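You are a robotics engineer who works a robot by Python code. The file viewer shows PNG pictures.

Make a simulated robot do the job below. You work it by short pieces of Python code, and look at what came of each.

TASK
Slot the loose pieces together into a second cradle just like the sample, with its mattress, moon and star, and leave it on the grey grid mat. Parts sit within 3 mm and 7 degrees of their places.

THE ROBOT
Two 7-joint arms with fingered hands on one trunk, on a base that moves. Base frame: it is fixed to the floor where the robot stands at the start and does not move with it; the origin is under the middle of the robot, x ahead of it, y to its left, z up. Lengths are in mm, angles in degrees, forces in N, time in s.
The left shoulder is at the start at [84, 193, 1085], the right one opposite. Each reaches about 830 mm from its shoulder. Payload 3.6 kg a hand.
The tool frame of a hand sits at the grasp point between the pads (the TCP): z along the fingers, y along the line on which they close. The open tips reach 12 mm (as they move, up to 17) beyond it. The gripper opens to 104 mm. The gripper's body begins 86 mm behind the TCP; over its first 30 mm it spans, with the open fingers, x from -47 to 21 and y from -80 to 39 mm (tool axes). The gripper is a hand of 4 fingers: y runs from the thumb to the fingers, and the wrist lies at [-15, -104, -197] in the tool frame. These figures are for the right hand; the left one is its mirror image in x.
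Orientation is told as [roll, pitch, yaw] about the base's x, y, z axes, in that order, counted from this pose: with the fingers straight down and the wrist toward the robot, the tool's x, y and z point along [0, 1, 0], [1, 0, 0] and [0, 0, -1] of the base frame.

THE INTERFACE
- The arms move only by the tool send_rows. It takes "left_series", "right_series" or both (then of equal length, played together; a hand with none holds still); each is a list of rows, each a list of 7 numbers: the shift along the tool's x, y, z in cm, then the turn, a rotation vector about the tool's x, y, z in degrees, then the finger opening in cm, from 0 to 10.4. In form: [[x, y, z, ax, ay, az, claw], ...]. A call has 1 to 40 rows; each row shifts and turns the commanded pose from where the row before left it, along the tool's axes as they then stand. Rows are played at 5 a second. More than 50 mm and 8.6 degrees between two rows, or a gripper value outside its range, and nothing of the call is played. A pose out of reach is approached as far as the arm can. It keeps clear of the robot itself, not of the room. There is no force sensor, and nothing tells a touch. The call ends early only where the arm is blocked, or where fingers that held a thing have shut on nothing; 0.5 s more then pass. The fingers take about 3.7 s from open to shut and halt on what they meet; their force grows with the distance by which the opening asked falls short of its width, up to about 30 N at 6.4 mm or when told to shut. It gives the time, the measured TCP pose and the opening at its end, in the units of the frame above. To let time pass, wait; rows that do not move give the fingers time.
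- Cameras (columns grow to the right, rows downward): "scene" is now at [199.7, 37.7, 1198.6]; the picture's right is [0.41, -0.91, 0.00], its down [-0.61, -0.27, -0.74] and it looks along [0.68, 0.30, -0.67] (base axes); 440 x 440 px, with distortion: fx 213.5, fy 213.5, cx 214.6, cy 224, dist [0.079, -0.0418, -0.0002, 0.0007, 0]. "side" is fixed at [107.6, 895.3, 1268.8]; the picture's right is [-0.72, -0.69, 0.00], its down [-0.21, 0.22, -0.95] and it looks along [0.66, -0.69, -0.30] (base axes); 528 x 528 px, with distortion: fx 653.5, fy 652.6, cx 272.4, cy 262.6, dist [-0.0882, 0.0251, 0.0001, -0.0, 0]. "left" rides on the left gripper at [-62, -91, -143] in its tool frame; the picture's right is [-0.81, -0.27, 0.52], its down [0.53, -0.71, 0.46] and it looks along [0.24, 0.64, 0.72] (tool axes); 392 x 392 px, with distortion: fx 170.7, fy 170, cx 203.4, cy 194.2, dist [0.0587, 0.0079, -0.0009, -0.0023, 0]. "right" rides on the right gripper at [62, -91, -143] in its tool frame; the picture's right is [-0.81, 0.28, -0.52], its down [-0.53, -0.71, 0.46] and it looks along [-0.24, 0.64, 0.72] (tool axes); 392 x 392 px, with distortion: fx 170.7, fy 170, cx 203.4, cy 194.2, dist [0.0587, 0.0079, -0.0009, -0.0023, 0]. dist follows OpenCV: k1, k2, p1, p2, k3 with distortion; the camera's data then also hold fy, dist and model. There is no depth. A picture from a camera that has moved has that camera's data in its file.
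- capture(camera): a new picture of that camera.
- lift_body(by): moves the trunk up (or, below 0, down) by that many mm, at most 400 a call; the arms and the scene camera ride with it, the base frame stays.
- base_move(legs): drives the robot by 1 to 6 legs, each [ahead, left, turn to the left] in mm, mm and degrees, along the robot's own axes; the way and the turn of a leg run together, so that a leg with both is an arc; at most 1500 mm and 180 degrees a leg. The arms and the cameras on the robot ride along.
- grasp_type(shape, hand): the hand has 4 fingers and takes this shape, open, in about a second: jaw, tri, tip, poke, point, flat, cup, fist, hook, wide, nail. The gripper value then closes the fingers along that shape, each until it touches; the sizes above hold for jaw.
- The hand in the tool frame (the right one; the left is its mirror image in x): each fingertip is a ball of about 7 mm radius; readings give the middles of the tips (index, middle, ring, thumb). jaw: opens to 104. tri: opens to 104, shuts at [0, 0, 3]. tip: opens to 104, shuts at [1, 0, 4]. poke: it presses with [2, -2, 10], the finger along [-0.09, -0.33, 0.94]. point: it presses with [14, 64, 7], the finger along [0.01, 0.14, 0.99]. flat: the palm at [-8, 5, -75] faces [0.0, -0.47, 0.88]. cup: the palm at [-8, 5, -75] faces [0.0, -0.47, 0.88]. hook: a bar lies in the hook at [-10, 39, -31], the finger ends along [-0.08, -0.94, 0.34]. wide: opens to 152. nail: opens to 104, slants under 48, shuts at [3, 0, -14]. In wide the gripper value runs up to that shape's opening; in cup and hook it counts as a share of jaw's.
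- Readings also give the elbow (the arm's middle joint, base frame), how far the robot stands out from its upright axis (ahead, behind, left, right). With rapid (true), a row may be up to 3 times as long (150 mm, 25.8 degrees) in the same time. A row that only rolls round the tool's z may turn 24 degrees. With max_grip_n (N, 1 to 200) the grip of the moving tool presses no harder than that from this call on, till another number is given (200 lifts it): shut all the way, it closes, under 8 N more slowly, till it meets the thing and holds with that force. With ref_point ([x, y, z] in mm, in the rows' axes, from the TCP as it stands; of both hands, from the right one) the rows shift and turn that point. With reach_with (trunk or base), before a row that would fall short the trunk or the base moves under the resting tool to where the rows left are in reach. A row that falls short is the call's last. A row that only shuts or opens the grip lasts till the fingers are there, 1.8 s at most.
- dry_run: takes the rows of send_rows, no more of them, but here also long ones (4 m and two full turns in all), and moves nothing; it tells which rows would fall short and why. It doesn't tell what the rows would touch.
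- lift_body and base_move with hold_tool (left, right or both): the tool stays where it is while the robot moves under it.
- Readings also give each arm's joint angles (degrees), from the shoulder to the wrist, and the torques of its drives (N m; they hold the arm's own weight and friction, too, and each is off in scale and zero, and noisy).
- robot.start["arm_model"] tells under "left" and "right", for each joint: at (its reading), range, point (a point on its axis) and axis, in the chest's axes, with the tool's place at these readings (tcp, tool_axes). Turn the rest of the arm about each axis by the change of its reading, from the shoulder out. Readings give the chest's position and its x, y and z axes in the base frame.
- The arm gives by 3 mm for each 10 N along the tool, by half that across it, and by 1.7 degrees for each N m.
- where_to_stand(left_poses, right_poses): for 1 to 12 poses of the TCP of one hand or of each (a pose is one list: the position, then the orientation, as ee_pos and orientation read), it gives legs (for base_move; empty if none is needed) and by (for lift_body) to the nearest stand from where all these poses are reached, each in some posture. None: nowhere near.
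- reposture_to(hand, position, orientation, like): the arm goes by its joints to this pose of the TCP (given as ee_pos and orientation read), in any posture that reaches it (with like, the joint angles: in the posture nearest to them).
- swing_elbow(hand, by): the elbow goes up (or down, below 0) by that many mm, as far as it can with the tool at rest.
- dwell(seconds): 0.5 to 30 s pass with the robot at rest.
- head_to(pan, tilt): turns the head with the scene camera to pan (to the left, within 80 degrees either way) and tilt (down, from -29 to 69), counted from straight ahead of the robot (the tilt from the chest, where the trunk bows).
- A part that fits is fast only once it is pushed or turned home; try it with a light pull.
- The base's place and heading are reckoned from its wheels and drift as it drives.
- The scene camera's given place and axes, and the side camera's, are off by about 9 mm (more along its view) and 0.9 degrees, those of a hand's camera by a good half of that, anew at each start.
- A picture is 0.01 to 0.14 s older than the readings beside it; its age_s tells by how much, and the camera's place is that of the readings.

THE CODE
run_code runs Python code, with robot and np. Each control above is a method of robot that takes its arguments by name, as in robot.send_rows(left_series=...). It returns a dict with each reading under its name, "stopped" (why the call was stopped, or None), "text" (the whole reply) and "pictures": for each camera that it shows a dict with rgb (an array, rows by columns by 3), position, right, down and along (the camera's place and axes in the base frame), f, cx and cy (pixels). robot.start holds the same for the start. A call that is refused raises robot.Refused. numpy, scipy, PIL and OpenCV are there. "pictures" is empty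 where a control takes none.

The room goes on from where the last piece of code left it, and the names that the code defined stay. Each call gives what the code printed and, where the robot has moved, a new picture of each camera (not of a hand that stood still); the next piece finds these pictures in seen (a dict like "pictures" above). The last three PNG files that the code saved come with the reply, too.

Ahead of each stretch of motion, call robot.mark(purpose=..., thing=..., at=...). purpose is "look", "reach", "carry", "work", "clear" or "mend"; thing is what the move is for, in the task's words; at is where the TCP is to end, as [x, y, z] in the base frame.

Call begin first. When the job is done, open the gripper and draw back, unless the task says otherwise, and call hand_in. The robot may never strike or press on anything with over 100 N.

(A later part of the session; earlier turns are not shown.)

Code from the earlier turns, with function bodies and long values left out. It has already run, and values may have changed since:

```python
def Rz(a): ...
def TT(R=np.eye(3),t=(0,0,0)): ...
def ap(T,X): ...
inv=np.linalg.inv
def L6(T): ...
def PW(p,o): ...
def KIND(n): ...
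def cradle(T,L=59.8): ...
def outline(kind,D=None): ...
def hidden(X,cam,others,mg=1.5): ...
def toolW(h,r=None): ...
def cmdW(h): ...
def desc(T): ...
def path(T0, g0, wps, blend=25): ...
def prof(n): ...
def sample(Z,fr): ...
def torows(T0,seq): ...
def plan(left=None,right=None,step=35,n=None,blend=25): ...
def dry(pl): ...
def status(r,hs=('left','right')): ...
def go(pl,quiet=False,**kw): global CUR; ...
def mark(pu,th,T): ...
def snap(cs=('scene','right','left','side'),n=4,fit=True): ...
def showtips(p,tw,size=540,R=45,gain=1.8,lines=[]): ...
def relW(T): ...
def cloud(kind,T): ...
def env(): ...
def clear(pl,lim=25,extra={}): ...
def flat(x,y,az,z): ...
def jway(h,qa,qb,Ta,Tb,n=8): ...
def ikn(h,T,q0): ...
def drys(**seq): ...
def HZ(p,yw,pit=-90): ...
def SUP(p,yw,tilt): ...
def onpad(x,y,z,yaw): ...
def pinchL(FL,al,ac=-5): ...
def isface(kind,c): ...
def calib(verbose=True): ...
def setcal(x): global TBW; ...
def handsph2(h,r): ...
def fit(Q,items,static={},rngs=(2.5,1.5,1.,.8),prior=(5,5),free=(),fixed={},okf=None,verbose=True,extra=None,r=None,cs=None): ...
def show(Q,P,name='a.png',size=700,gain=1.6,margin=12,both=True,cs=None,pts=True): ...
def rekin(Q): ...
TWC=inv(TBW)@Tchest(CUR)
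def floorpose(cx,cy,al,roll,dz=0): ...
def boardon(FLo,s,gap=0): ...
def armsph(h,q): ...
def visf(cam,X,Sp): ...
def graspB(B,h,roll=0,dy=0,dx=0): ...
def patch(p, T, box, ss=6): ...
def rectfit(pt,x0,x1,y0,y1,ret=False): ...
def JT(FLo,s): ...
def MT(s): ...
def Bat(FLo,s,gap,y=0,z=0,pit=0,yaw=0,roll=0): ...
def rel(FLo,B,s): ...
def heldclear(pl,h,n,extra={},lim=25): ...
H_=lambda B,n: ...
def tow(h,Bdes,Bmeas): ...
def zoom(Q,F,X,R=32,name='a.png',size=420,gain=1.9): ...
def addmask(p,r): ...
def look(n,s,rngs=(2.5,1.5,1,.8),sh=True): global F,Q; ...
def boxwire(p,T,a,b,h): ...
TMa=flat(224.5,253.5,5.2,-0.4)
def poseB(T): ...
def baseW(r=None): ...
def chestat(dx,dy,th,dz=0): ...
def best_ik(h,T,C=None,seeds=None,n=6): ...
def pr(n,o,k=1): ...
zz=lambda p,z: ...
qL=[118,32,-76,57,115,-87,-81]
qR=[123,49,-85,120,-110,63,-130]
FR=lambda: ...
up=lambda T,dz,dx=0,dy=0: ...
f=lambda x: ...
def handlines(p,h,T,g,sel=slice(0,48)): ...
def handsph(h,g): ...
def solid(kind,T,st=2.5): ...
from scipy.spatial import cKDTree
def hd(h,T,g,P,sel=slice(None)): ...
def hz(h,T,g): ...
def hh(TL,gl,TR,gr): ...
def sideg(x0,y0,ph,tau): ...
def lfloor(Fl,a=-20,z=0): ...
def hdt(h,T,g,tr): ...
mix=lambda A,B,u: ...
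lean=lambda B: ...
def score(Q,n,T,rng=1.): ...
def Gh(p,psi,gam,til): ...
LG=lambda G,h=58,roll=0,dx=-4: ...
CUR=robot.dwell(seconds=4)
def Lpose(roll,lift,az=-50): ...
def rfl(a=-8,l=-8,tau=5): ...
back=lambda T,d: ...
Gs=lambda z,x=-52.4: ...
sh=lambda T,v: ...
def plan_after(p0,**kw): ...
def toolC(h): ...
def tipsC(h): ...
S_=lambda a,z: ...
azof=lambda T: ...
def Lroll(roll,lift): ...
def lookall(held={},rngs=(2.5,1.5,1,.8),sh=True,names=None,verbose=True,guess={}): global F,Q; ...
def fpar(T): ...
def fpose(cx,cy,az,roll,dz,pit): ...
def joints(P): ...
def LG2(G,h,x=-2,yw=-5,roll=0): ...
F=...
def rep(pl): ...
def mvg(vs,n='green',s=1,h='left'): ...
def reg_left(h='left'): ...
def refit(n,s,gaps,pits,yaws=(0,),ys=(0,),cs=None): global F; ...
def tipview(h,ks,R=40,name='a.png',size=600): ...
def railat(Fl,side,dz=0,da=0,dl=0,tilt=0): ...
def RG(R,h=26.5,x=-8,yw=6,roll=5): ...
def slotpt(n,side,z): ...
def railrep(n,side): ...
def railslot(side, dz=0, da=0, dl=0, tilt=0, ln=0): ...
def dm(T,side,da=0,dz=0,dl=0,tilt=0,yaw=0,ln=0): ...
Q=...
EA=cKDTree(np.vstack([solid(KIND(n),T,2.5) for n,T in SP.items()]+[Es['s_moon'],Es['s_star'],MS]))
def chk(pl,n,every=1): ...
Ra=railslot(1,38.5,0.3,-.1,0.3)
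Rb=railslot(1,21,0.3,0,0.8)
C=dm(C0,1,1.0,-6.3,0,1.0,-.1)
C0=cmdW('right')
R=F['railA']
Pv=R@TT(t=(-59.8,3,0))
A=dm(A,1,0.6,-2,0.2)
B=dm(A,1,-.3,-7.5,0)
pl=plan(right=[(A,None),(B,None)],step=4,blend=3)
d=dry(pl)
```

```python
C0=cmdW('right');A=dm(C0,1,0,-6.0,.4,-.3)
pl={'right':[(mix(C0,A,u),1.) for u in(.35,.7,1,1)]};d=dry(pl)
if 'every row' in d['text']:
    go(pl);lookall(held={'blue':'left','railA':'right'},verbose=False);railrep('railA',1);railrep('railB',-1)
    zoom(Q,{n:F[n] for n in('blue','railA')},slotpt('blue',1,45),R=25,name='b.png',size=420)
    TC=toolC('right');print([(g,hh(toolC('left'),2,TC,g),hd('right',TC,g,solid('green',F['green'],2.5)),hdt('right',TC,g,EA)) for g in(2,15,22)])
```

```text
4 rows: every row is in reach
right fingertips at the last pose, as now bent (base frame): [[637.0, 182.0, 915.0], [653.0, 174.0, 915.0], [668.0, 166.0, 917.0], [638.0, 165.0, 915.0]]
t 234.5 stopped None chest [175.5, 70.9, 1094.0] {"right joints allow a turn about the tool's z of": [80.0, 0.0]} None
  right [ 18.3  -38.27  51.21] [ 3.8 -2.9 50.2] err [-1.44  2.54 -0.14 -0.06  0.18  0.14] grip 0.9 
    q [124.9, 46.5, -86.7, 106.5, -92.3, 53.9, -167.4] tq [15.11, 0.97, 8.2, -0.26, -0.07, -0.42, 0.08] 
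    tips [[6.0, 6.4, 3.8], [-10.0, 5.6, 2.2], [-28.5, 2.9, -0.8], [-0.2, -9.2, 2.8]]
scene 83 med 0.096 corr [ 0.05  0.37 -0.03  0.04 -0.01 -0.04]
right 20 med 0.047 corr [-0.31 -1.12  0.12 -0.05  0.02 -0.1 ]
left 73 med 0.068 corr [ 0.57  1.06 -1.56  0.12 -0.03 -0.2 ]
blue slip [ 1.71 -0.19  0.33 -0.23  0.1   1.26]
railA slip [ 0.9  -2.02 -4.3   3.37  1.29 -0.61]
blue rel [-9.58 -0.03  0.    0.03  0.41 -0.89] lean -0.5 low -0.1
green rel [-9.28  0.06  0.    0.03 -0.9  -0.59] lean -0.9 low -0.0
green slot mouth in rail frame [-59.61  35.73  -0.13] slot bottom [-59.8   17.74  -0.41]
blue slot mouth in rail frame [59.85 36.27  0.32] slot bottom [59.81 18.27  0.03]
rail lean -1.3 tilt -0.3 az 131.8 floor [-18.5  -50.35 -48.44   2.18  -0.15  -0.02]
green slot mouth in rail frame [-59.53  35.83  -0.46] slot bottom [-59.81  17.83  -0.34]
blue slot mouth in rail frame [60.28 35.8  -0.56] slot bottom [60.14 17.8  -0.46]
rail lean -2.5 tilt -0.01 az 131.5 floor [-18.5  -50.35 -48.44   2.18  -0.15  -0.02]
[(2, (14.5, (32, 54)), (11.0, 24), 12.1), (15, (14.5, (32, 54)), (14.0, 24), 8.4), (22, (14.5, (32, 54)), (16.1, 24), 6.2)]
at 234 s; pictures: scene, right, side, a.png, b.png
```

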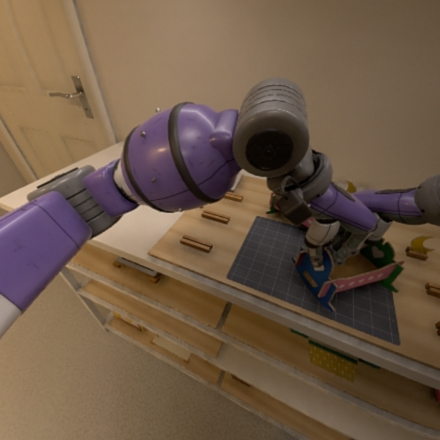

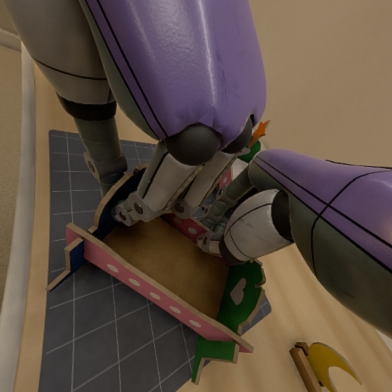

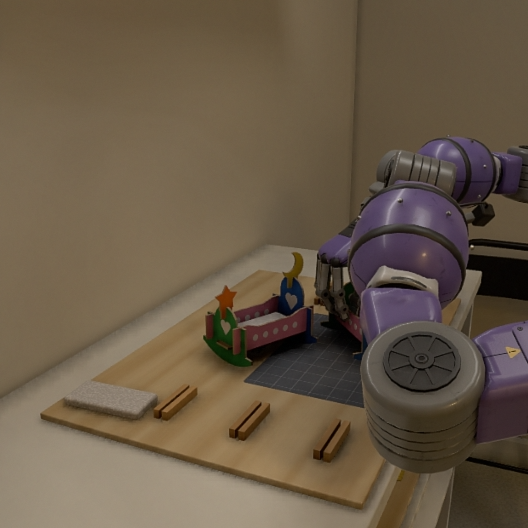

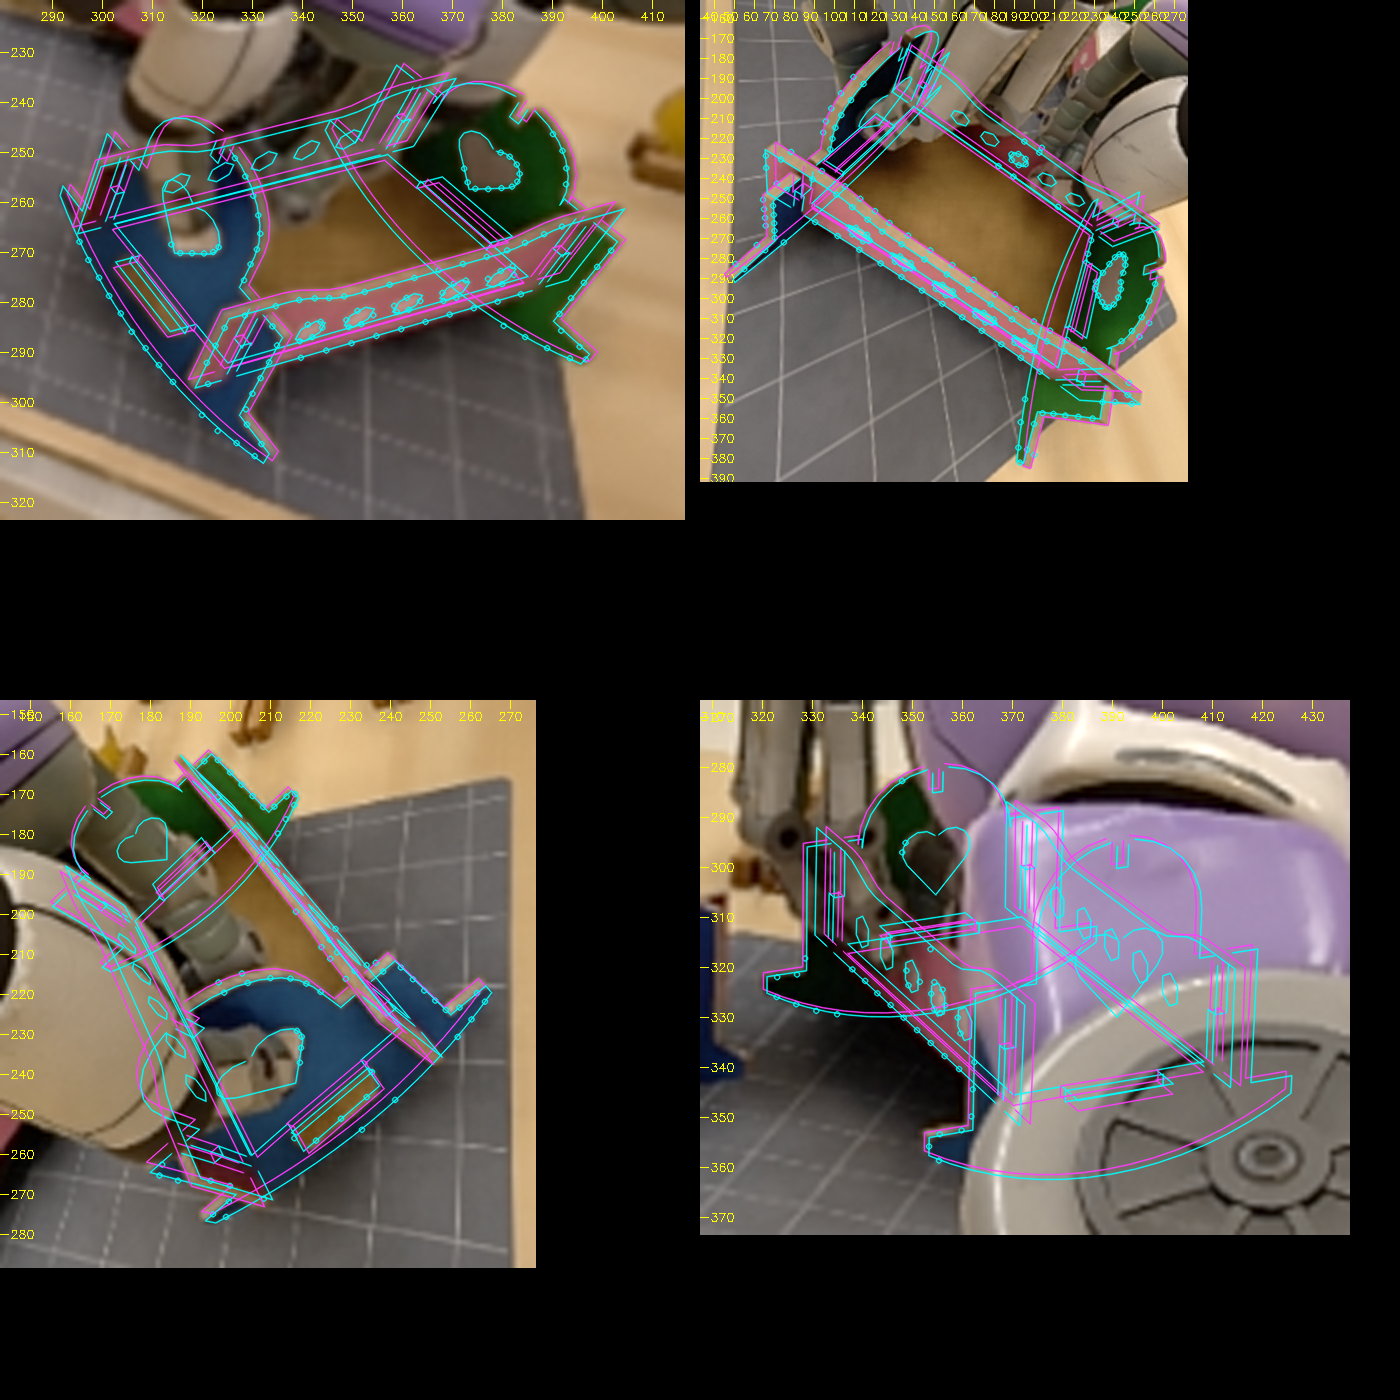

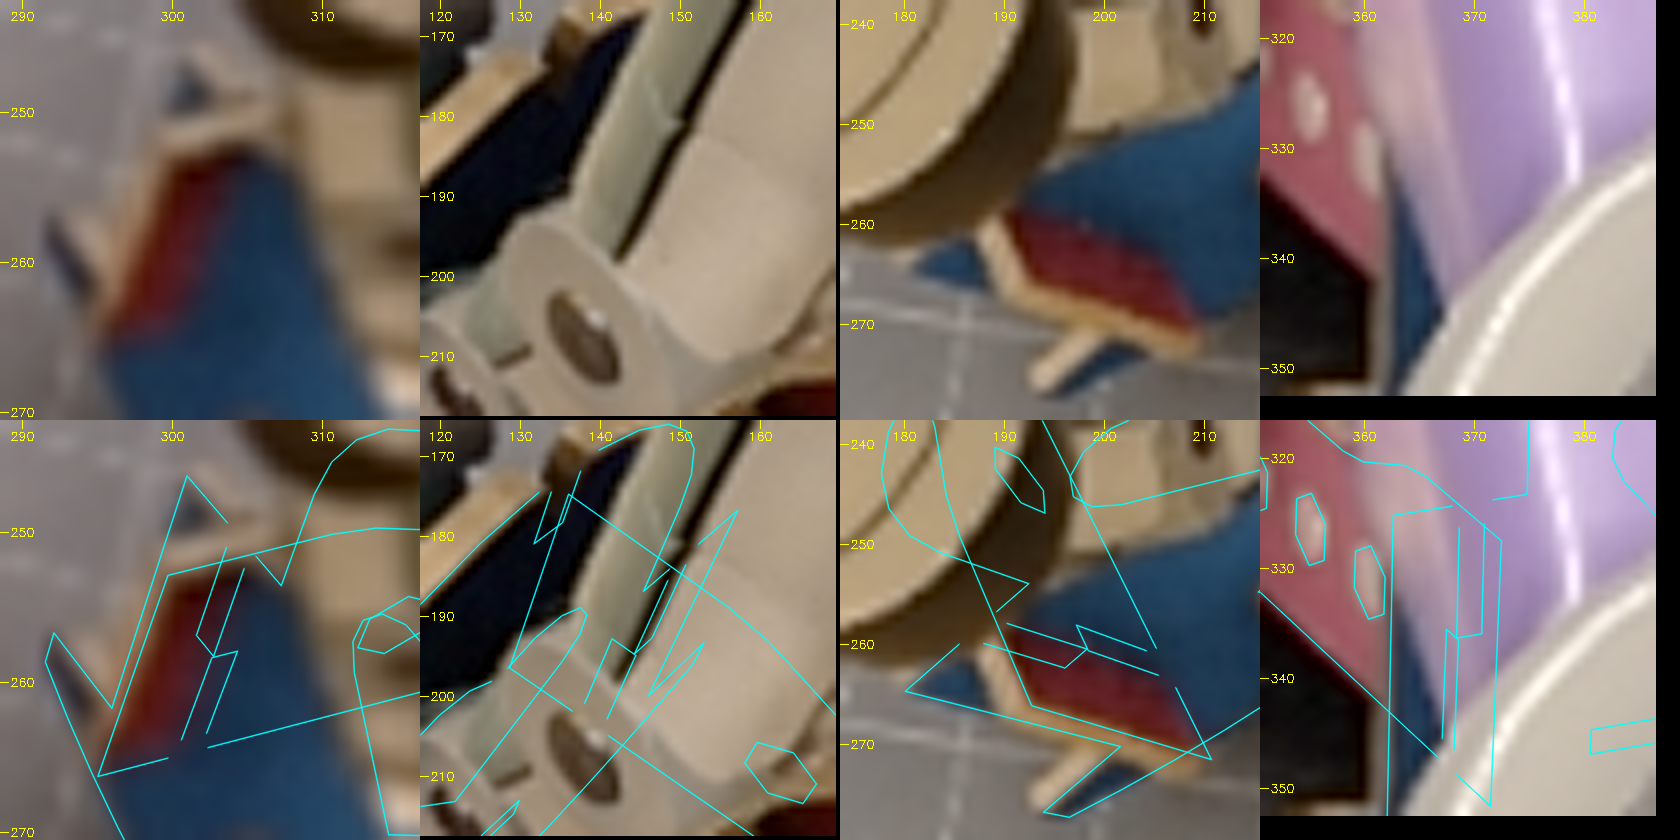

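```python
print({k:v for k,v in CUR.items() if k not in('pictures','text')})
print(desc(TMa),qL,qR)
Fl=F['floor'];c=Fl[:3,3];az=azof(Fl)
PL=[PW((224.5,253.5,12),(0,0,-85)),PW((224.5,253.5,90),(0,0,-85)),PW((c[0],c[1],69),(0,0,az-90)),PW((c[0],c[1],69),(0,0,az-96)),PW((c[0],c[1],130),(0,0,az-93))]
bl=F['blue'][:3,3];gr=F['green'][:3,3]
PRr=[PW((107.8,-178,40),(0,0,6)),PW((107.8,-259,32),(0,0,6)),PW((bl[0],bl[1],123),(0,-3,az+100)),PW((gr[0],gr[1],96),(0,-3,az+100)),PW((gr[0],gr[1],125),(0,-3,az+100))]
qLn=np.array(CUR['left_joint angles']);qRn=np.array(CUR['right_joint angles'])
for mv in((0,0,0),(55,15,-16),(70,30,-10),(80,50,-10),(80,50,0),(60,60,-16),(90,30,-5)):
    C=chestat(*mv);print(mv,[(round(o[0][0]),round(o[0][1])) for o in(best_ik('left',T,C,[qL,qLn]) for T in PL)],[(round(o[0][0]),round(o[0][1])) for o in(best_ik('right',T,C,[qRn]) for T in PRr)])
```

```text
{'stopped': None, 'time': 234.5, 'left_ee_pos': [559.4, 177.6, 947.4], 'left_orientation': [-0.1, -2.0, -40.5], 'left_grip_width': 1.0, 'left_shape': 'jaw', 'left_fingertips': [[-5.0, 6.3, 3.7], [11.2, 4.4, 2.8], [26.3, 0.7, 0.2], [0.0, -8.3, 2.9]], 'left_joint angles': [107.1, 30.7, -59.6, 117.3, 73.1, -78.9, 20.0], 'left_joint torques': [15.57, -0.87, 7.69, 2.07, -0.33, 0.71, 0.08], 'left_elbow': [340.7, 477.9, 1017.5], 'right_ee_pos': [642.8, 175.1, 919.1], 'right_orientation': [3.8, -2.9, 69.7], 'right_grip_width': 0.9, 'right_shape': 'jaw', 'right_fingertips': [[6.0, 6.4, 3.8], [-10.0, 5.6, 2.2], [-28.5, 2.9, -0.8], [-0.2, -9.2, 2.8]], 'right_joint angles': [124.9, 46.5, -86.7, 106.5, -92.3, 53.9, -167.4], 'right_joint torques': [15.11, 0.97, 8.2, -0.26, -0.07, -0.42, 0.08], 'right_elbow': [547.3, -219.9, 1088.6], "right joints allow a turn about the tool's z of": [80.0, 0.0], 'trunk travel left (down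, up)': [-314.0, 222.0], 'robot x, y, heading': [114.2, 43.7, 19.8], 'stands out': [599.0, 282.0, 402.0, 464.0], 'chest position': [175.5, 70.9, 1094.0], 'chest axes': [[0.7841, 0.2805, -0.5536], [-0.3368, 0.9416, 0.0], [0.5213, 0.1865, 0.8328]], 'head pan, tilt': [23.9, 42.2]}
[224.5 253.5  -0.4] [180.    0.   95.2] [118, 32, -76, 57, 115, -87, -81] [123, 49, -85, 120, -110, 63, -130]
(0, 0, 0) [(61, 9), (63, 9), (0, 24), (0, 20), (0, 17)] [(0, 37), (0, 26), (0, 21), (12, 0), (13, 0)]
(55, 15, -16) [(0, 28), (0, 22), (0, 33), (0, 31), (0, 27)] [(0, 38), (0, 26), (0, 21), (12, 0), (13, 0)]
(70, 30, -10) [(0, 31), (0, 24), (0, 34), (0, 31), (0, 27)] [(0, 39), (0, 27), (0, 14), (8, 0), (8, 0)]
(80, 50, -10) [(0, 34), (0, 27), (0, 35), (0, 32), (0, 28)] [(0, 37), (0, 24), (0, 11), (13, 0), (13, 0)]
(80, 50, 0) [(0, 21), (1, 11), (0, 30), (0, 28), (0, 26)] [(0, 30), (0, 24), (0, 4), (10, 0), (8, 0)]
(60, 60, -16) [(0, 33), (0, 27), (0, 34), (0, 32), (0, 28)] [(0, 32), (0, 19), (0, 15), (27, 0), (28, 0)]
(90, 30, -5) [(0, 32), (0, 26), (0, 34), (0, 32), (0, 28)] [(0, 30), (0, 29), (0, 6), (0, 0), (0, 1)]
at 234 s; pictures: none, as the robot has not moved
```

```python
fr=np.vstack([solid(KIND(n),F[n],2.5) for n in F]);TF=cKDTree(fr)
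C0=cmdW('right');O=dm(C0,1,0,.8,-1.5)
p0={'right':[(O,16.),(O,16.),(O,16.)]}
W1=dm(C0,1,-3,52,-8);W2=PW((38,-100,128),(2,-2,35));W3=PW((70,-160,125),(0,0,15))
pl=plan_after(p0,right=[(W1,16,1.6),(W2,18),(W3,22)],step=28,blend=20);d=dry(pl)
cl=[]
for T,g in pl['right']:
    T=toolC('right')@inv(C0)@T;cl.append((hdt('right',T,g,TF),hh(toolC('left'),2,T,g)[0],hdt('right',T,g,EA)));print(T[:3,3].round(0),round(g),cl[-1])
print(ap(inv(F['railA']),tipsC('right')).round(1))
```

```text
16 rows: every row is in reach
right fingertips at the last pose, as now bent (base frame): [[734.0, 86.0, 988.0], [742.0, 72.0, 990.0], [749.0, 56.0, 992.0], [725.0, 73.0, 989.0]]
[ 17. -38.  52.] 16 (6.1, 14.5, 9.6)
[ 17. -38.  52.] 16 (6.1, 14.5, 9.6)
[ 17. -38.  52.] 16 (6.1, 14.5, 9.6)
[ 17. -39.  56.] 16 (5.7, 15.2, 11.1)
[ 17. -40.  65.] 16 (7.1, 17.4, 12.2)
[ 16. -41.  80.] 16 (17.3, 19.8, 12.0)
[ 16. -43.  96.] 16 (29.9, 24.7, 13.9)
[ 21. -54. 108.] 16 (28.5, 32.7, 18.1)
[ 29. -71. 116.] 17 (24.4, 48.3, 27.2)
[ 37. -89. 124.] 18 (30.0, 67.1, 35.0)
[  45. -105.  128.] 19 (38.8, 85.9, 44.2)
[  53. -121.  127.] 19 (47.4, 99.5, 56.5)
[  61. -136.  126.] 20 (58.1, 100.8, 68.7)
[  67. -148.  126.] 21 (68.1, 102.5, 64.7)
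[  71. -156.  125.] 22 (74.4, 103.9, 62.7)
[  73. -158.  125.] 22 (76.4, 104.4, 62.3)
[[ -7.2  23.8   7.5]
 [-23.2  24.2   9.1]
 [-42.1  25.8   9. ]
 [-15.6  23.2  -7. ]]
at 234 s; pictures: scene, side
```

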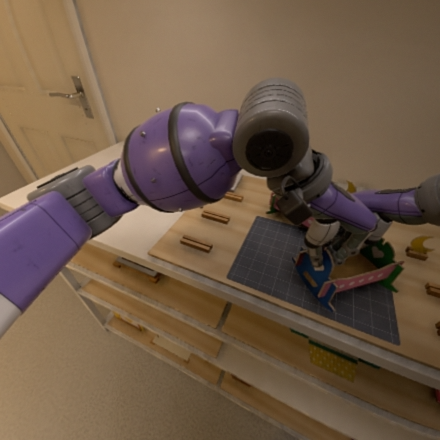

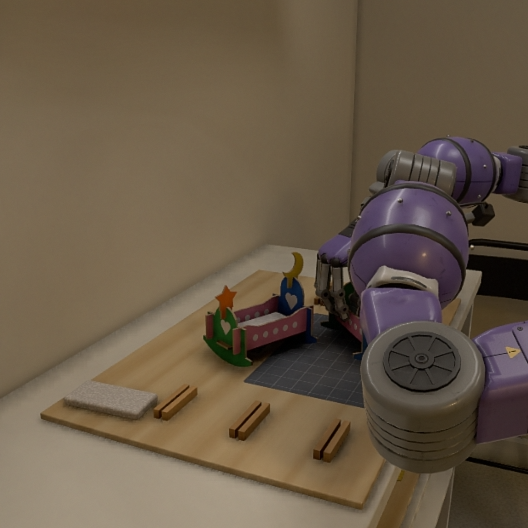

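```python
W2=PW((35,-88,128),(0,0,34))
pl=plan_after(p0,right=[(W1,16,1.6),(W2,20)],step=26,blend=20);d=dry(pl)
if 'every row' in d['text']:
    mark('clear','second pink side rail',W2)
    go(pl);lookall(held={'blue':'left'},verbose=False);railrep('railA',1);railrep('railB',-1)
print(robot.start['stands out'])
```

```text
13 rows: every row is in reach
right fingertips at the last pose, as now bent (base frame): [[674.0, 143.0, 991.0], [686.0, 132.0, 993.0], [699.0, 119.0, 995.0], [670.0, 127.0, 992.0]]
t 237.3 stopped None chest [175.9, 70.8, 1094.2] {"right joints allow a turn about the tool's z of": [170.0, -10.0]} None
  right [ 35.22 -87.86 127.71] [-0.1  0.  33.7] err [-0.01  0.26  0.29  0.   -0.1   0.3 ] grip 19.2 
    q [135.6, 47.9, -85.8, 105.4, -94.8, 67.0, -152.8] tq [16.38, -0.21, 8.59, -1.48, -0.42, -0.56, 0.14] 
    tips [[5.7, 16.8, 3.7], [-11.5, 16.8, 4.0], [-26.8, 17.8, 1.1], [-0.6, -17.4, 2.7]]
scene 82 med 0.105 corr [-0.28  0.37  0.24  0.03  0.03 -0.04]
right 24 med 0.035 corr [ 0.06 -0.06 -0.32 -0.09 -0.07 -0.09]
left 74 med 0.062 corr [ 0.59  1.04 -1.57  0.12 -0.02 -0.2 ]
blue slip [-0.7  -0.   -0.27  0.12 -0.19 -0.5 ]
blue rel [-9.36 -0.05  0.04  1.38  0.71  0.65] lean -0.6 low 0.0
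green rel [-9.58 -0.03 -0.04  0.12 -0.03  0.2 ] lean 0.1 low -0.2
green slot mouth in rail frame [-60.33  35.82   0.19] slot bottom [-60.25  17.82   0.22]
blue slot mouth in rail frame [60.2  35.62  0.53] slot bottom [60.06 17.63  0.09]
rail lean -0.3 tilt -0.21 az 129.5 floor [-18.58 -50.96 -50.16   0.31  -0.09   0.08]
green slot mouth in rail frame [-59.67  35.97  -0.35] slot bottom [-59.85  17.97  -0.31]
blue slot mouth in rail frame [60.36 35.74 -0.11] slot bottom [59.97 17.75 -0.53]
rail lean -0.3 tilt 0.61 az 129.5 floor [-18.58 -50.96 -50.16   0.31  -0.09   0.08]
[527.0, 281.0, 554.0, 348.0]
at 237 s; pictures: scene, right, side, a.png
```

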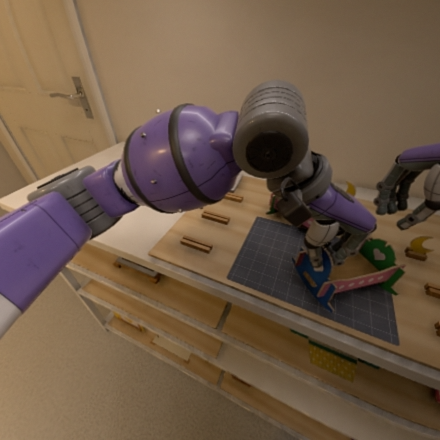

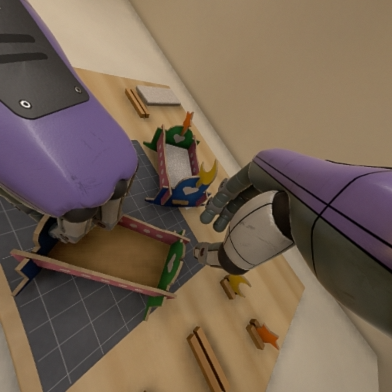

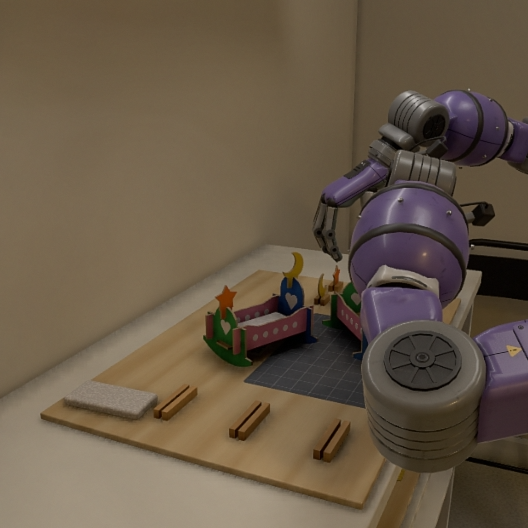

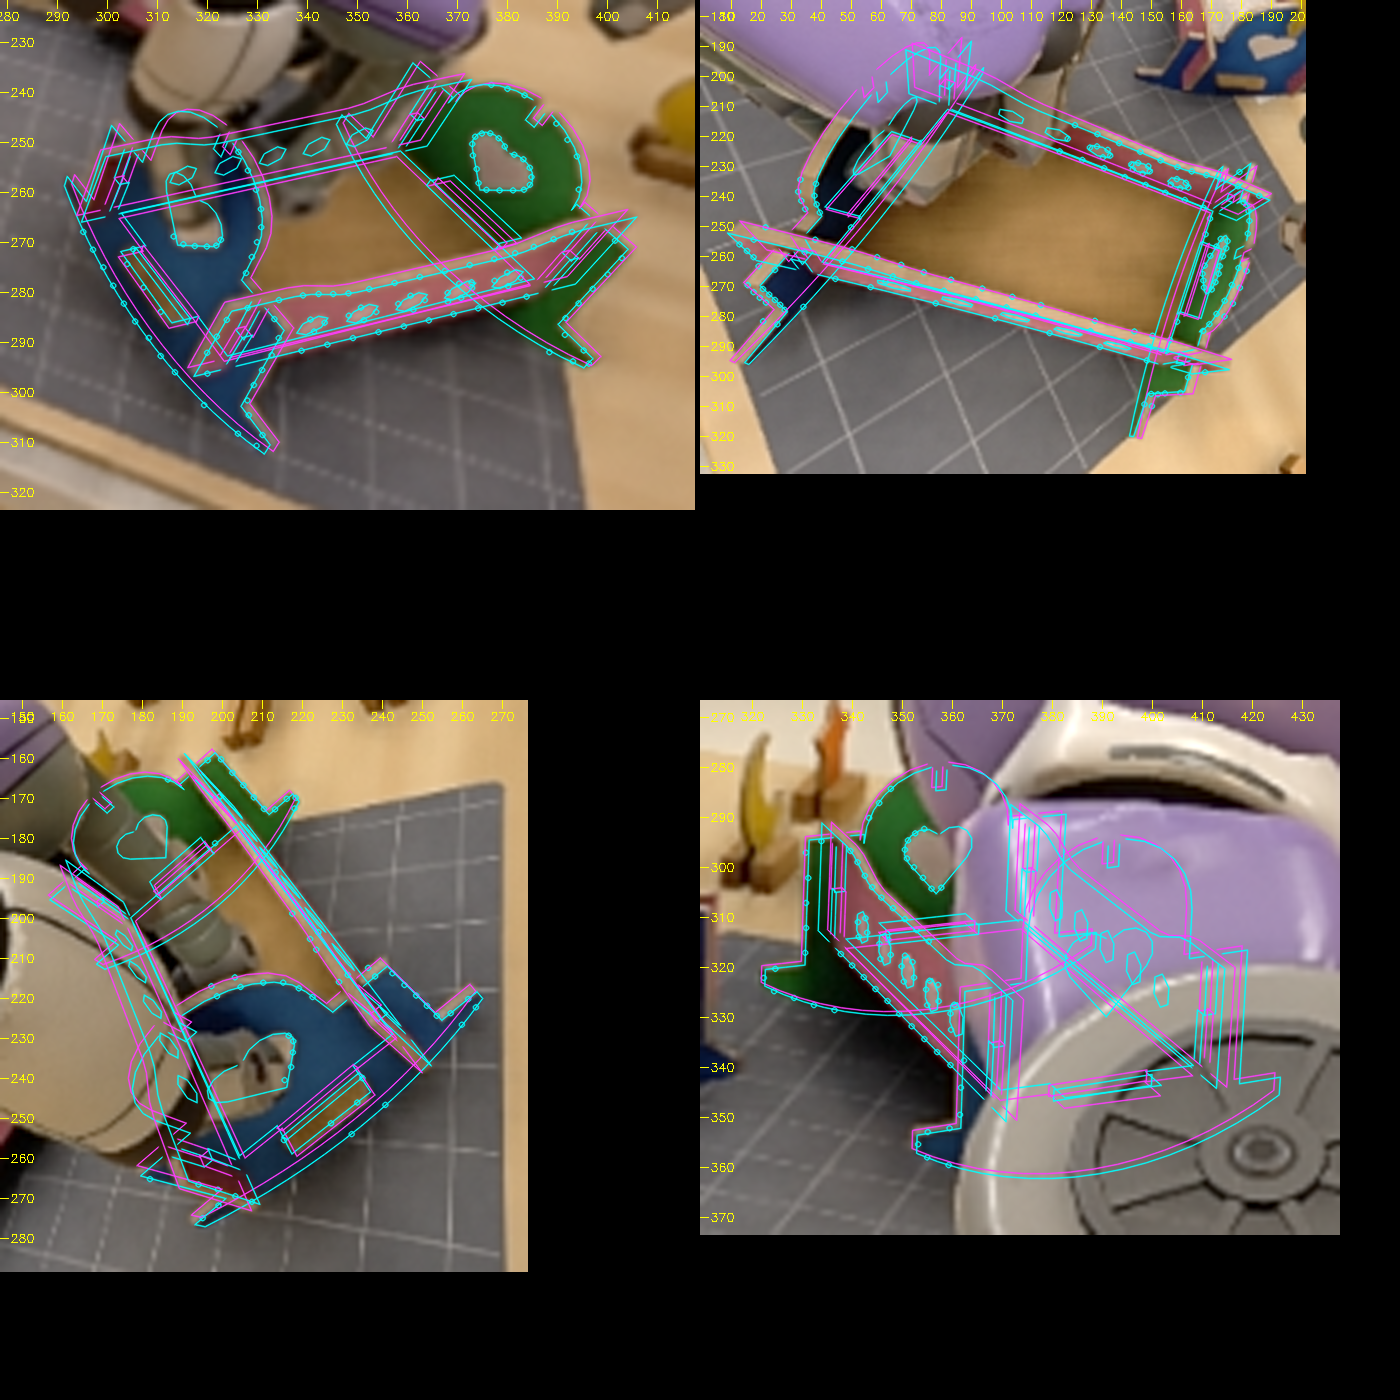

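```python
CL=cmdW('left');g0=F['green'][:3,3]*[1,1,0]
def MV(u,dz=0): return TT(t=g0+np.array([-3,9,0])*u+[0,0,dz])@TT(Rz(-10*u))@TT(t=-g0)
us=prof(8);pl={'left':[(MV(u,1.6*min(1,6*u+.4,8*(1-u)))@CL,1.) for u in us]}
print([hh(MV(u)@toolC('left'),2,toolC('right'),20)[0] for u in(0,.5,1)]);d=dry(pl)
if 'every row' in d['text'] and hh(MV(1)@toolC('left'),2,toolC('right'),20)[0]>15:
    mark('carry','cradle',pl['left'][-1][0])
    go(pl);F={n:MV(1)@T for n,T in F.items()};lookall(held={'blue':'left'},verbose=False,rngs=(4,2.5,1.5,1,.8));railrep('railA',1);railrep('railB',-1)
```

```text
[67.0, 68.3, 69.8]
8 rows: every row is in reach
left fingertips at the last pose, as now bent (base frame): [[565.0, 194.0, 943.0], [576.0, 206.0, 944.0], [586.0, 219.0, 947.0], [559.0, 209.0, 943.0]]
t 239.1 stopped None chest [176.0, 70.9, 1094.2] {"left joints allow a turn about the tool's z of": [140.0, -120.0]} None
  left [-45.81  12.55  78.51] [ -0.1  -2.1 -70. ] err [-1.42 -0.74  2.53  0.01 -0.01 -0.02] grip 1.0 
    q [105.7, 33.1, -57.3, 111.7, 82.0, -77.2, 2.5] tq [15.94, -1.41, 7.74, 1.89, -0.04, 0.66, 0.07] 
    tips [[-5.0, 6.3, 3.7], [11.2, 4.4, 2.8], [27.0, -0.2, -0.1], [0.0, -8.3, 2.9]]
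scene 76 med 0.097 corr [-0.5   0.4   0.03  0.05  0.05 -0.04]
right 36 med 0.049 corr [-0.32 -0.09 -0.62 -0.05  0.   -0.16]
left 40 med 0.068 corr [ 0.87 -0.04 -0.21 -0.08  0.26 -0.31]
blue slip [-2.19  2.62  0.4  -0.06  0.18 -0.08]
blue rel [-9.31  0.02  0.03  0.42  0.84  0.82] lean -0.4 low 0.3
green rel [-9.28 -0.11 -0.04  0.1  -1.43  0.79] lean -1.0 low -0.6
green slot mouth in rail frame [-59.35  36.17  -0.29] slot bottom [-59.94  18.18   0.06]
blue slot mouth in rail frame [60.49 34.97  0.26] slot bottom [60.09 16.98  0.45]
rail lean -2.2 tilt 0.84 az 119.9 floor [-13.08 -37.08 -60.17   1.15  -0.18   0.39]
green slot mouth in rail frame [-59.4   35.88  -0.46] slot bottom [-59.87  17.88  -0.34]
blue slot mouth in rail frame [60.43 36.   -0.46] slot bottom [60.14 18.   -0.5 ]
rail lean -1.4 tilt 0.47 az 119.7 floor [-13.08 -37.08 -60.17   1.15  -0.18   0.39]
at 239 s; pictures: scene, left, side, a.png
```

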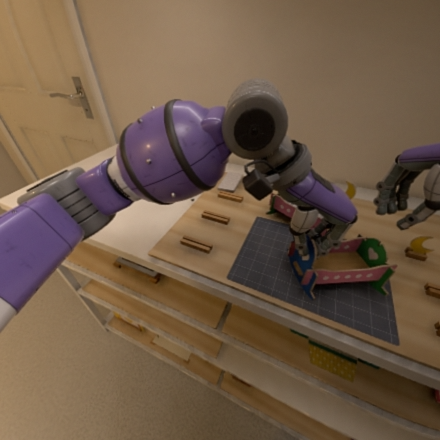

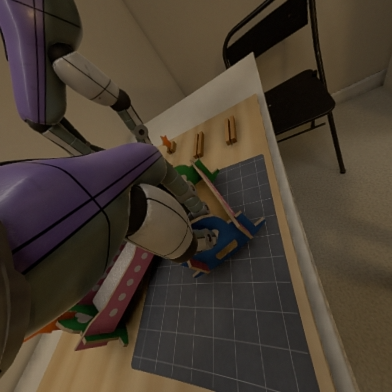

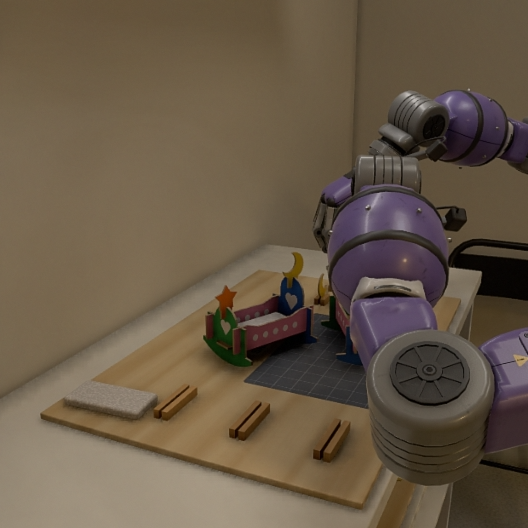

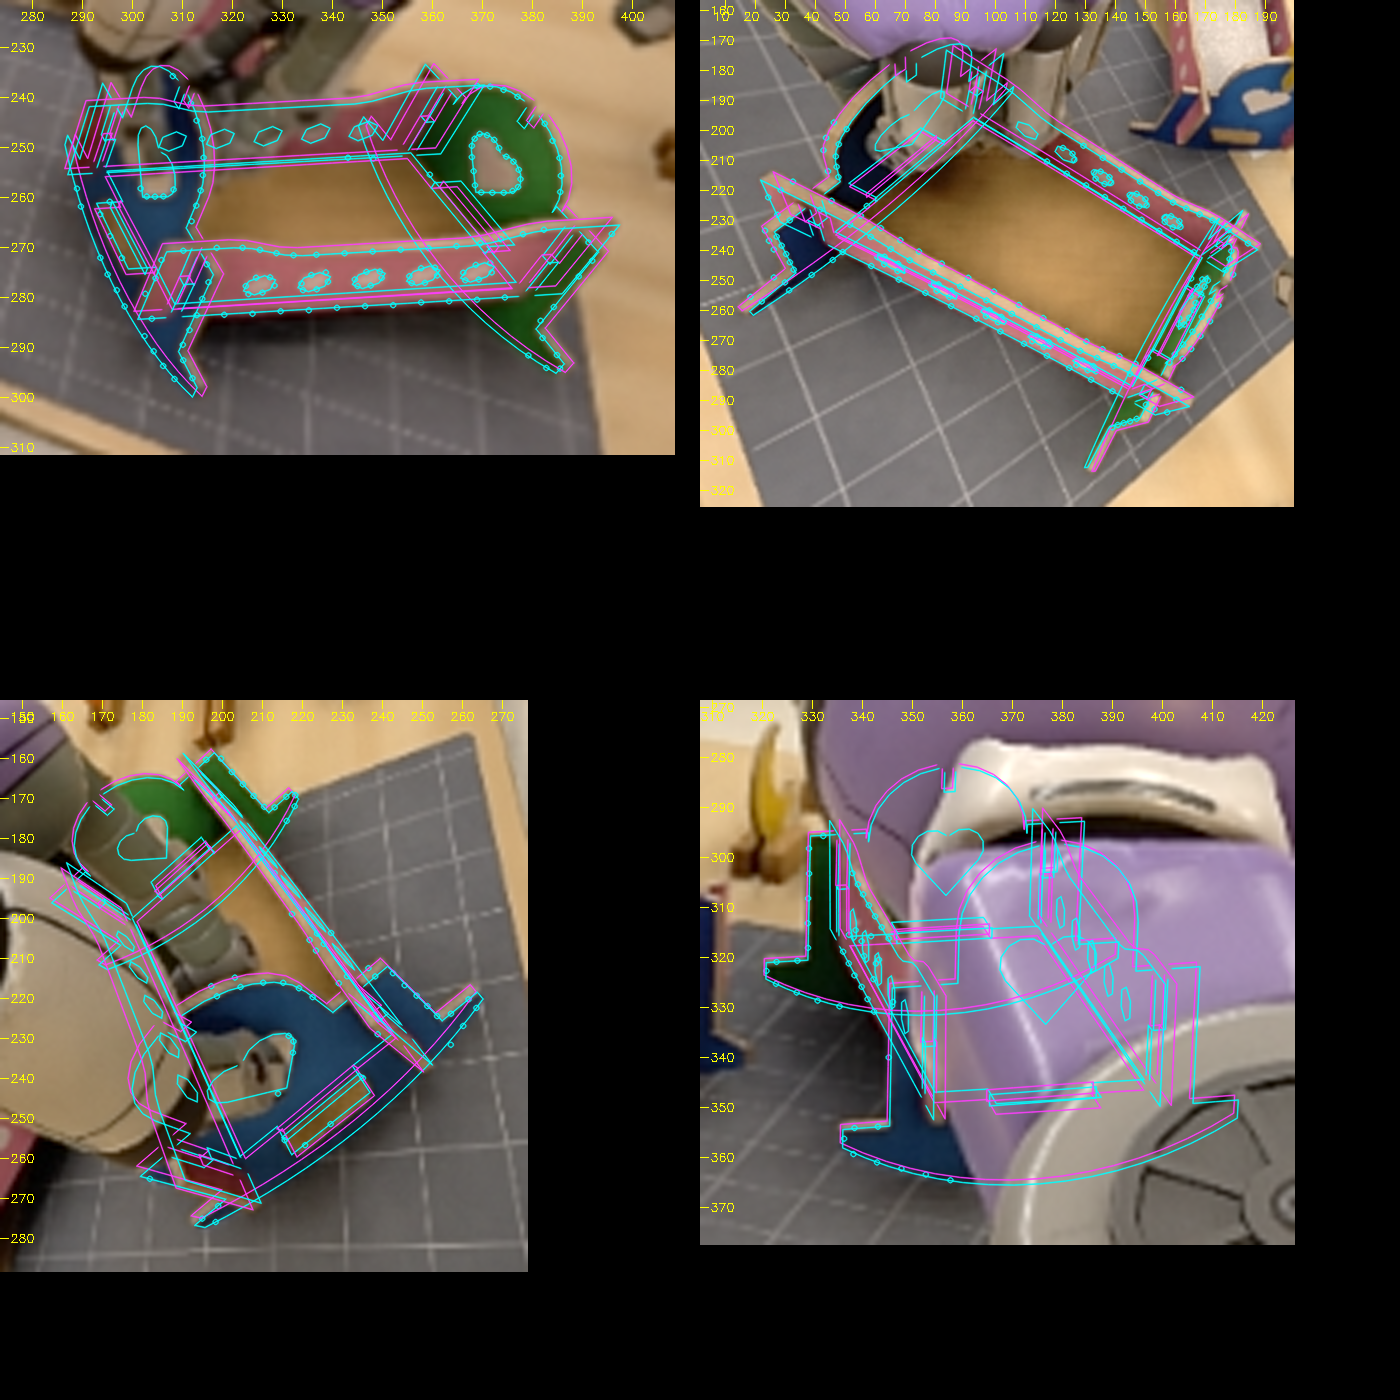

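```python
CL=cmdW('left');mark('clear','cradle',up(CL,50))
go({'left':[(CL,16.)]*3},quiet=True)
lookall(verbose=False,sh=False);railrep('railA',1);railrep('railB',-1);print(ap(inv(F['blue']),tipsC('left')).round(1))
fr=np.vstack([solid(KIND(n),F[n],2.5) for n in F]);TF=cKDTree(fr)
# candidates for the base move and the left hand's way
Fl=F['floor'];c=Fl[:3,3];az=azof(Fl);bl=F['blue'][:3,3];gr=F['green'][:3,3]
PL=[PW((224.5,253.5,12),(0,0,-85)),PW((224.5,253.5,90),(0,0,-85)),PW((c[0],c[1],69),(0,0,az-90)),PW((c[0],c[1],69),(0,0,az-96)),PW((c[0],c[1],130),(0,0,az-93))]
PRr=[PW((107.8,-178,40),(0,0,6)),PW((107.8,-259,32),(0,0,6)),PW((bl[0],bl[1],123),(0,-3,az+100)),PW((gr[0],gr[1],96),(0,-3,az+100)),PW((gr[0],gr[1],125),(0,-3,az+100))]
for mv in((55,15,-16),(50,25,-12),(60,15,-10),(60,20,-8),(60,0,-12)):
    C=chestat(*mv);print(mv,[(round(o[0][0]),round(o[0][1])) for o in(best_ik('left',T,C,[qL,qLn]) for T in PL)],[(round(o[0][0]),round(o[0][1])) for o in(best_ik('right',T,C,[qRn]) for T in PRr)])
for p in((120,200,110),(140,215,100),(160,225,100),(150,250,100)): pr(str(p),best_ik('left',PW(p,(0,0,-85)),TWC,[qL,qLn]))
```

```text
scene 76 med 0.094 corr [-0.37  0.34 -0.    0.04  0.04 -0.04]
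right 34 med 0.037 corr [-0.31  0.08 -0.71 -0.02  0.01 -0.15]
left 71 med 0.107 corr [ 2.54 -0.38 -0.96 -0.04  0.07 -0.09]
blue rel [-9.29 -0.1   0.09  0.14 -0.16  0.74] lean 0.1 low -0.6
green rel [-9.2  -0.14 -0.08  0.05 -0.45  0.61] lean -0.5 low -0.7
green slot mouth in rail frame [-59.58  36.29  -0.15] slot bottom [-59.89  18.3   -0.  ]
blue slot mouth in rail frame [60.43 35.27  0.16] slot bottom [60.31 17.27  0.26]
rail lean -0.3 tilt 0.48 az 119.5 floor [-12.42 -36.14 -60.5   -0.15  -0.67  -0.04]
green slot mouth in rail frame [-60.02  35.63  -0.45] slot bottom [-60.11  17.63  -0.31]
blue slot mouth in rail frame [59.84 36.27 -0.7 ] slot bottom [59.95 18.27 -0.62]
rail lean -0.2 tilt -0.22 az 119.2 floor [-12.42 -36.14 -60.5   -0.15  -0.67  -0.04]
[[ 16.   75.1 -13. ]
 [ -0.6  74.7 -16.3]
 [-17.1  79.  -21.5]
 [  4.8  74.8  16.3]]
(55, 15, -16) [(0, 28), (0, 22), (0, 27), (0, 25), (0, 21)] [(0, 38), (0, 26), (0, 24), (0, 16), (0, 14)]
(50, 25, -12) [(0, 20), (1, 11), (0, 26), (0, 24), (0, 20)] [(0, 37), (0, 25), (0, 21), (0, 15), (0, 13)]
(60, 15, -10) [(0, 24), (0, 16), (0, 27), (0, 24), (0, 20)] [(0, 41), (0, 28), (0, 18), (0, 19), (0, 17)]
(60, 20, -8) [(0, 17), (2, 10), (0, 26), (0, 24), (0, 20)] [(0, 40), (0, 28), (0, 16), (0, 18), (0, 17)]
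(60, 0, -12) [(0, 25), (0, 19), (0, 27), (0, 24), (0, 20)] [(0, 42), (0, 30), (0, 21), (0, 21), (0, 19)]
(120, 200, 110) err 0 m 26 [130.  29. -83.  42. 121. -89. -70.] el [-157.  338.  254.] wr [126. 305. 307.]
(140, 215, 100) err 0 m 15 [130.  18. -82.  17. 119. -95. -82.] el [-138.  282.  256.] wr [146. 320. 297.]
(160, 225, 100) err 15 m 9 [128.  15. -52.  11.  89. -97. -85.] el [-136.  272.  258.] wr [145. 327. 296.]
(150, 250, 100) err 12 m 9 [ 127.   17.  -40.   11.   78. -101.  -87.] el [-139.  285.  258.] wr [140. 352. 297.]
at 241 s; pictures: scene, left, side
```

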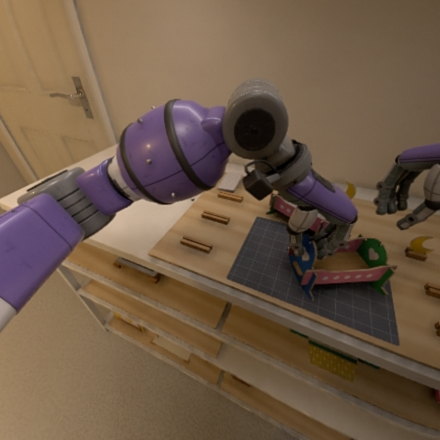

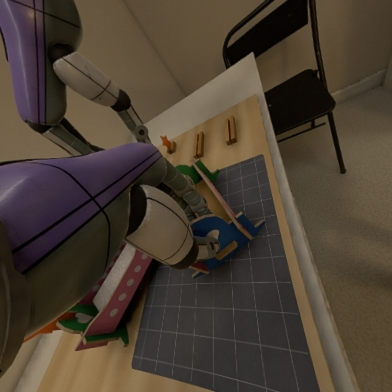

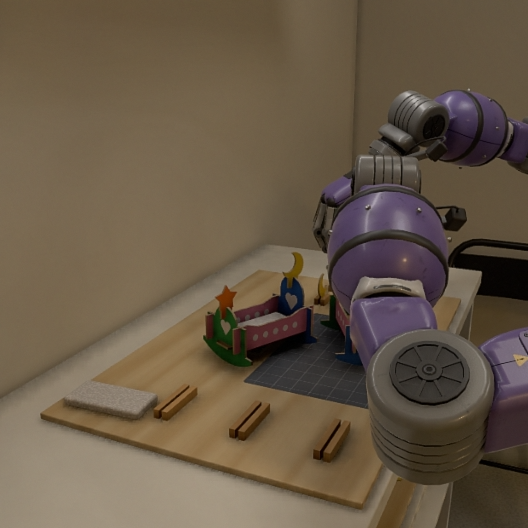

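```python
CL=cmdW('left');W1=up(CL,48,-1,2);W2=PW((0,125,130),(0,0,-78));W3=PW((108,228,112),(0,0,-85))
pl=plan(left=[(W1,22,1.6),(W2,45),(W3,68)],step=35,blend=25);d=dry(pl)
cl=[(hdt('left',T,g,TF),hdt('left',T,g,EA)) for T,g in pl['left']];print(cl)
if 'every row' in d['text'] and min(c[1] for c in cl)>15 and min(c[0] for c in cl)>2:
    mark('reach','mattress',PW((224.5,253.5,12),(0,0,-85)))
    go(pl);lookall(verbose=False);railrep('railA',1);railrep('railB',-1)
```

```text
13 rows: every row is in reach
left fingertips at the last pose, as now bent (base frame): [[638.0, 439.0, 974.0], [654.0, 446.0, 974.0], [669.0, 452.0, 978.0], [631.0, 470.0, 975.0]]
[(5.2, 66.2), (6.6, 71.9), (13.6, 82.0), (18.3, 87.0), (24.3, 86.8), (44.5, 94.5), (67.0, 94.2), (91.1, 77.3), (112.4, 66.8), (136.9, 65.4), (159.2, 66.1), (173.1, 70.3), (177.8, 72.3)]
t 243.8 stopped None chest [177.0, 70.6, 1095.5] {"left joints allow a turn about the tool's z of": [10.0, -200.0]} None
  left [107.29 227.36 108.91] [ -0.2  -0.1 -85.1] err [-0.77  0.57  3.09 -0.1  -0.2   0.1 ] grip 68.3 
    q [118.9, 29.9, -51.1, 45.9, 96.6, -100.3, -66.1] tq [20.66, -1.03, 4.54, 4.12, 0.35, 0.3, 0.12] 
    tips [[-6.7, 41.2, 4.5], [11.6, 41.1, 4.2], [27.5, 41.5, 1.4], [-0.1, -42.1, 3.6]]
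scene 79 med 0.094 corr [-0.36  0.12 -0.01  0.01  0.03 -0.03]
right 67 med 0.055 corr [ 0.02 -0.1  -0.44 -0.06 -0.05 -0.13]
left 74 med 0.053 corr [ 0.39 -1.75  0.01  0.09  0.28  0.  ]
blue rel [-9.32  0.21  0.04  0.08 -0.13  0.96] lean 0.1 low -0.6
green rel [-9.26 -0.08  0.06 -0.03 -0.34  0.92] lean -0.4 low -0.5
green slot mouth in rail frame [-59.83  35.88   0.07] slot bottom [-59.94  17.88   0.18]
blue slot mouth in rail frame [60.12 35.79 -0.  ] slot bottom [60.16 17.79  0.1 ]
rail lean -0.3 tilt -0.02 az 119.2 floor [-12.36 -36.03 -60.81  -0.09  -0.6   -0.04]
green slot mouth in rail frame [-59.98  35.67  -0.47] slot bottom [-59.97  17.67  -0.37]
blue slot mouth in rail frame [59.93 36.44 -0.64] slot bottom [60.08 18.45 -0.55]
rail lean -0.3 tilt -0.41 az 119.2 floor [-12.36 -36.03 -60.81  -0.09  -0.6   -0.04]
at 244 s; pictures: scene, left, side, a.png
```

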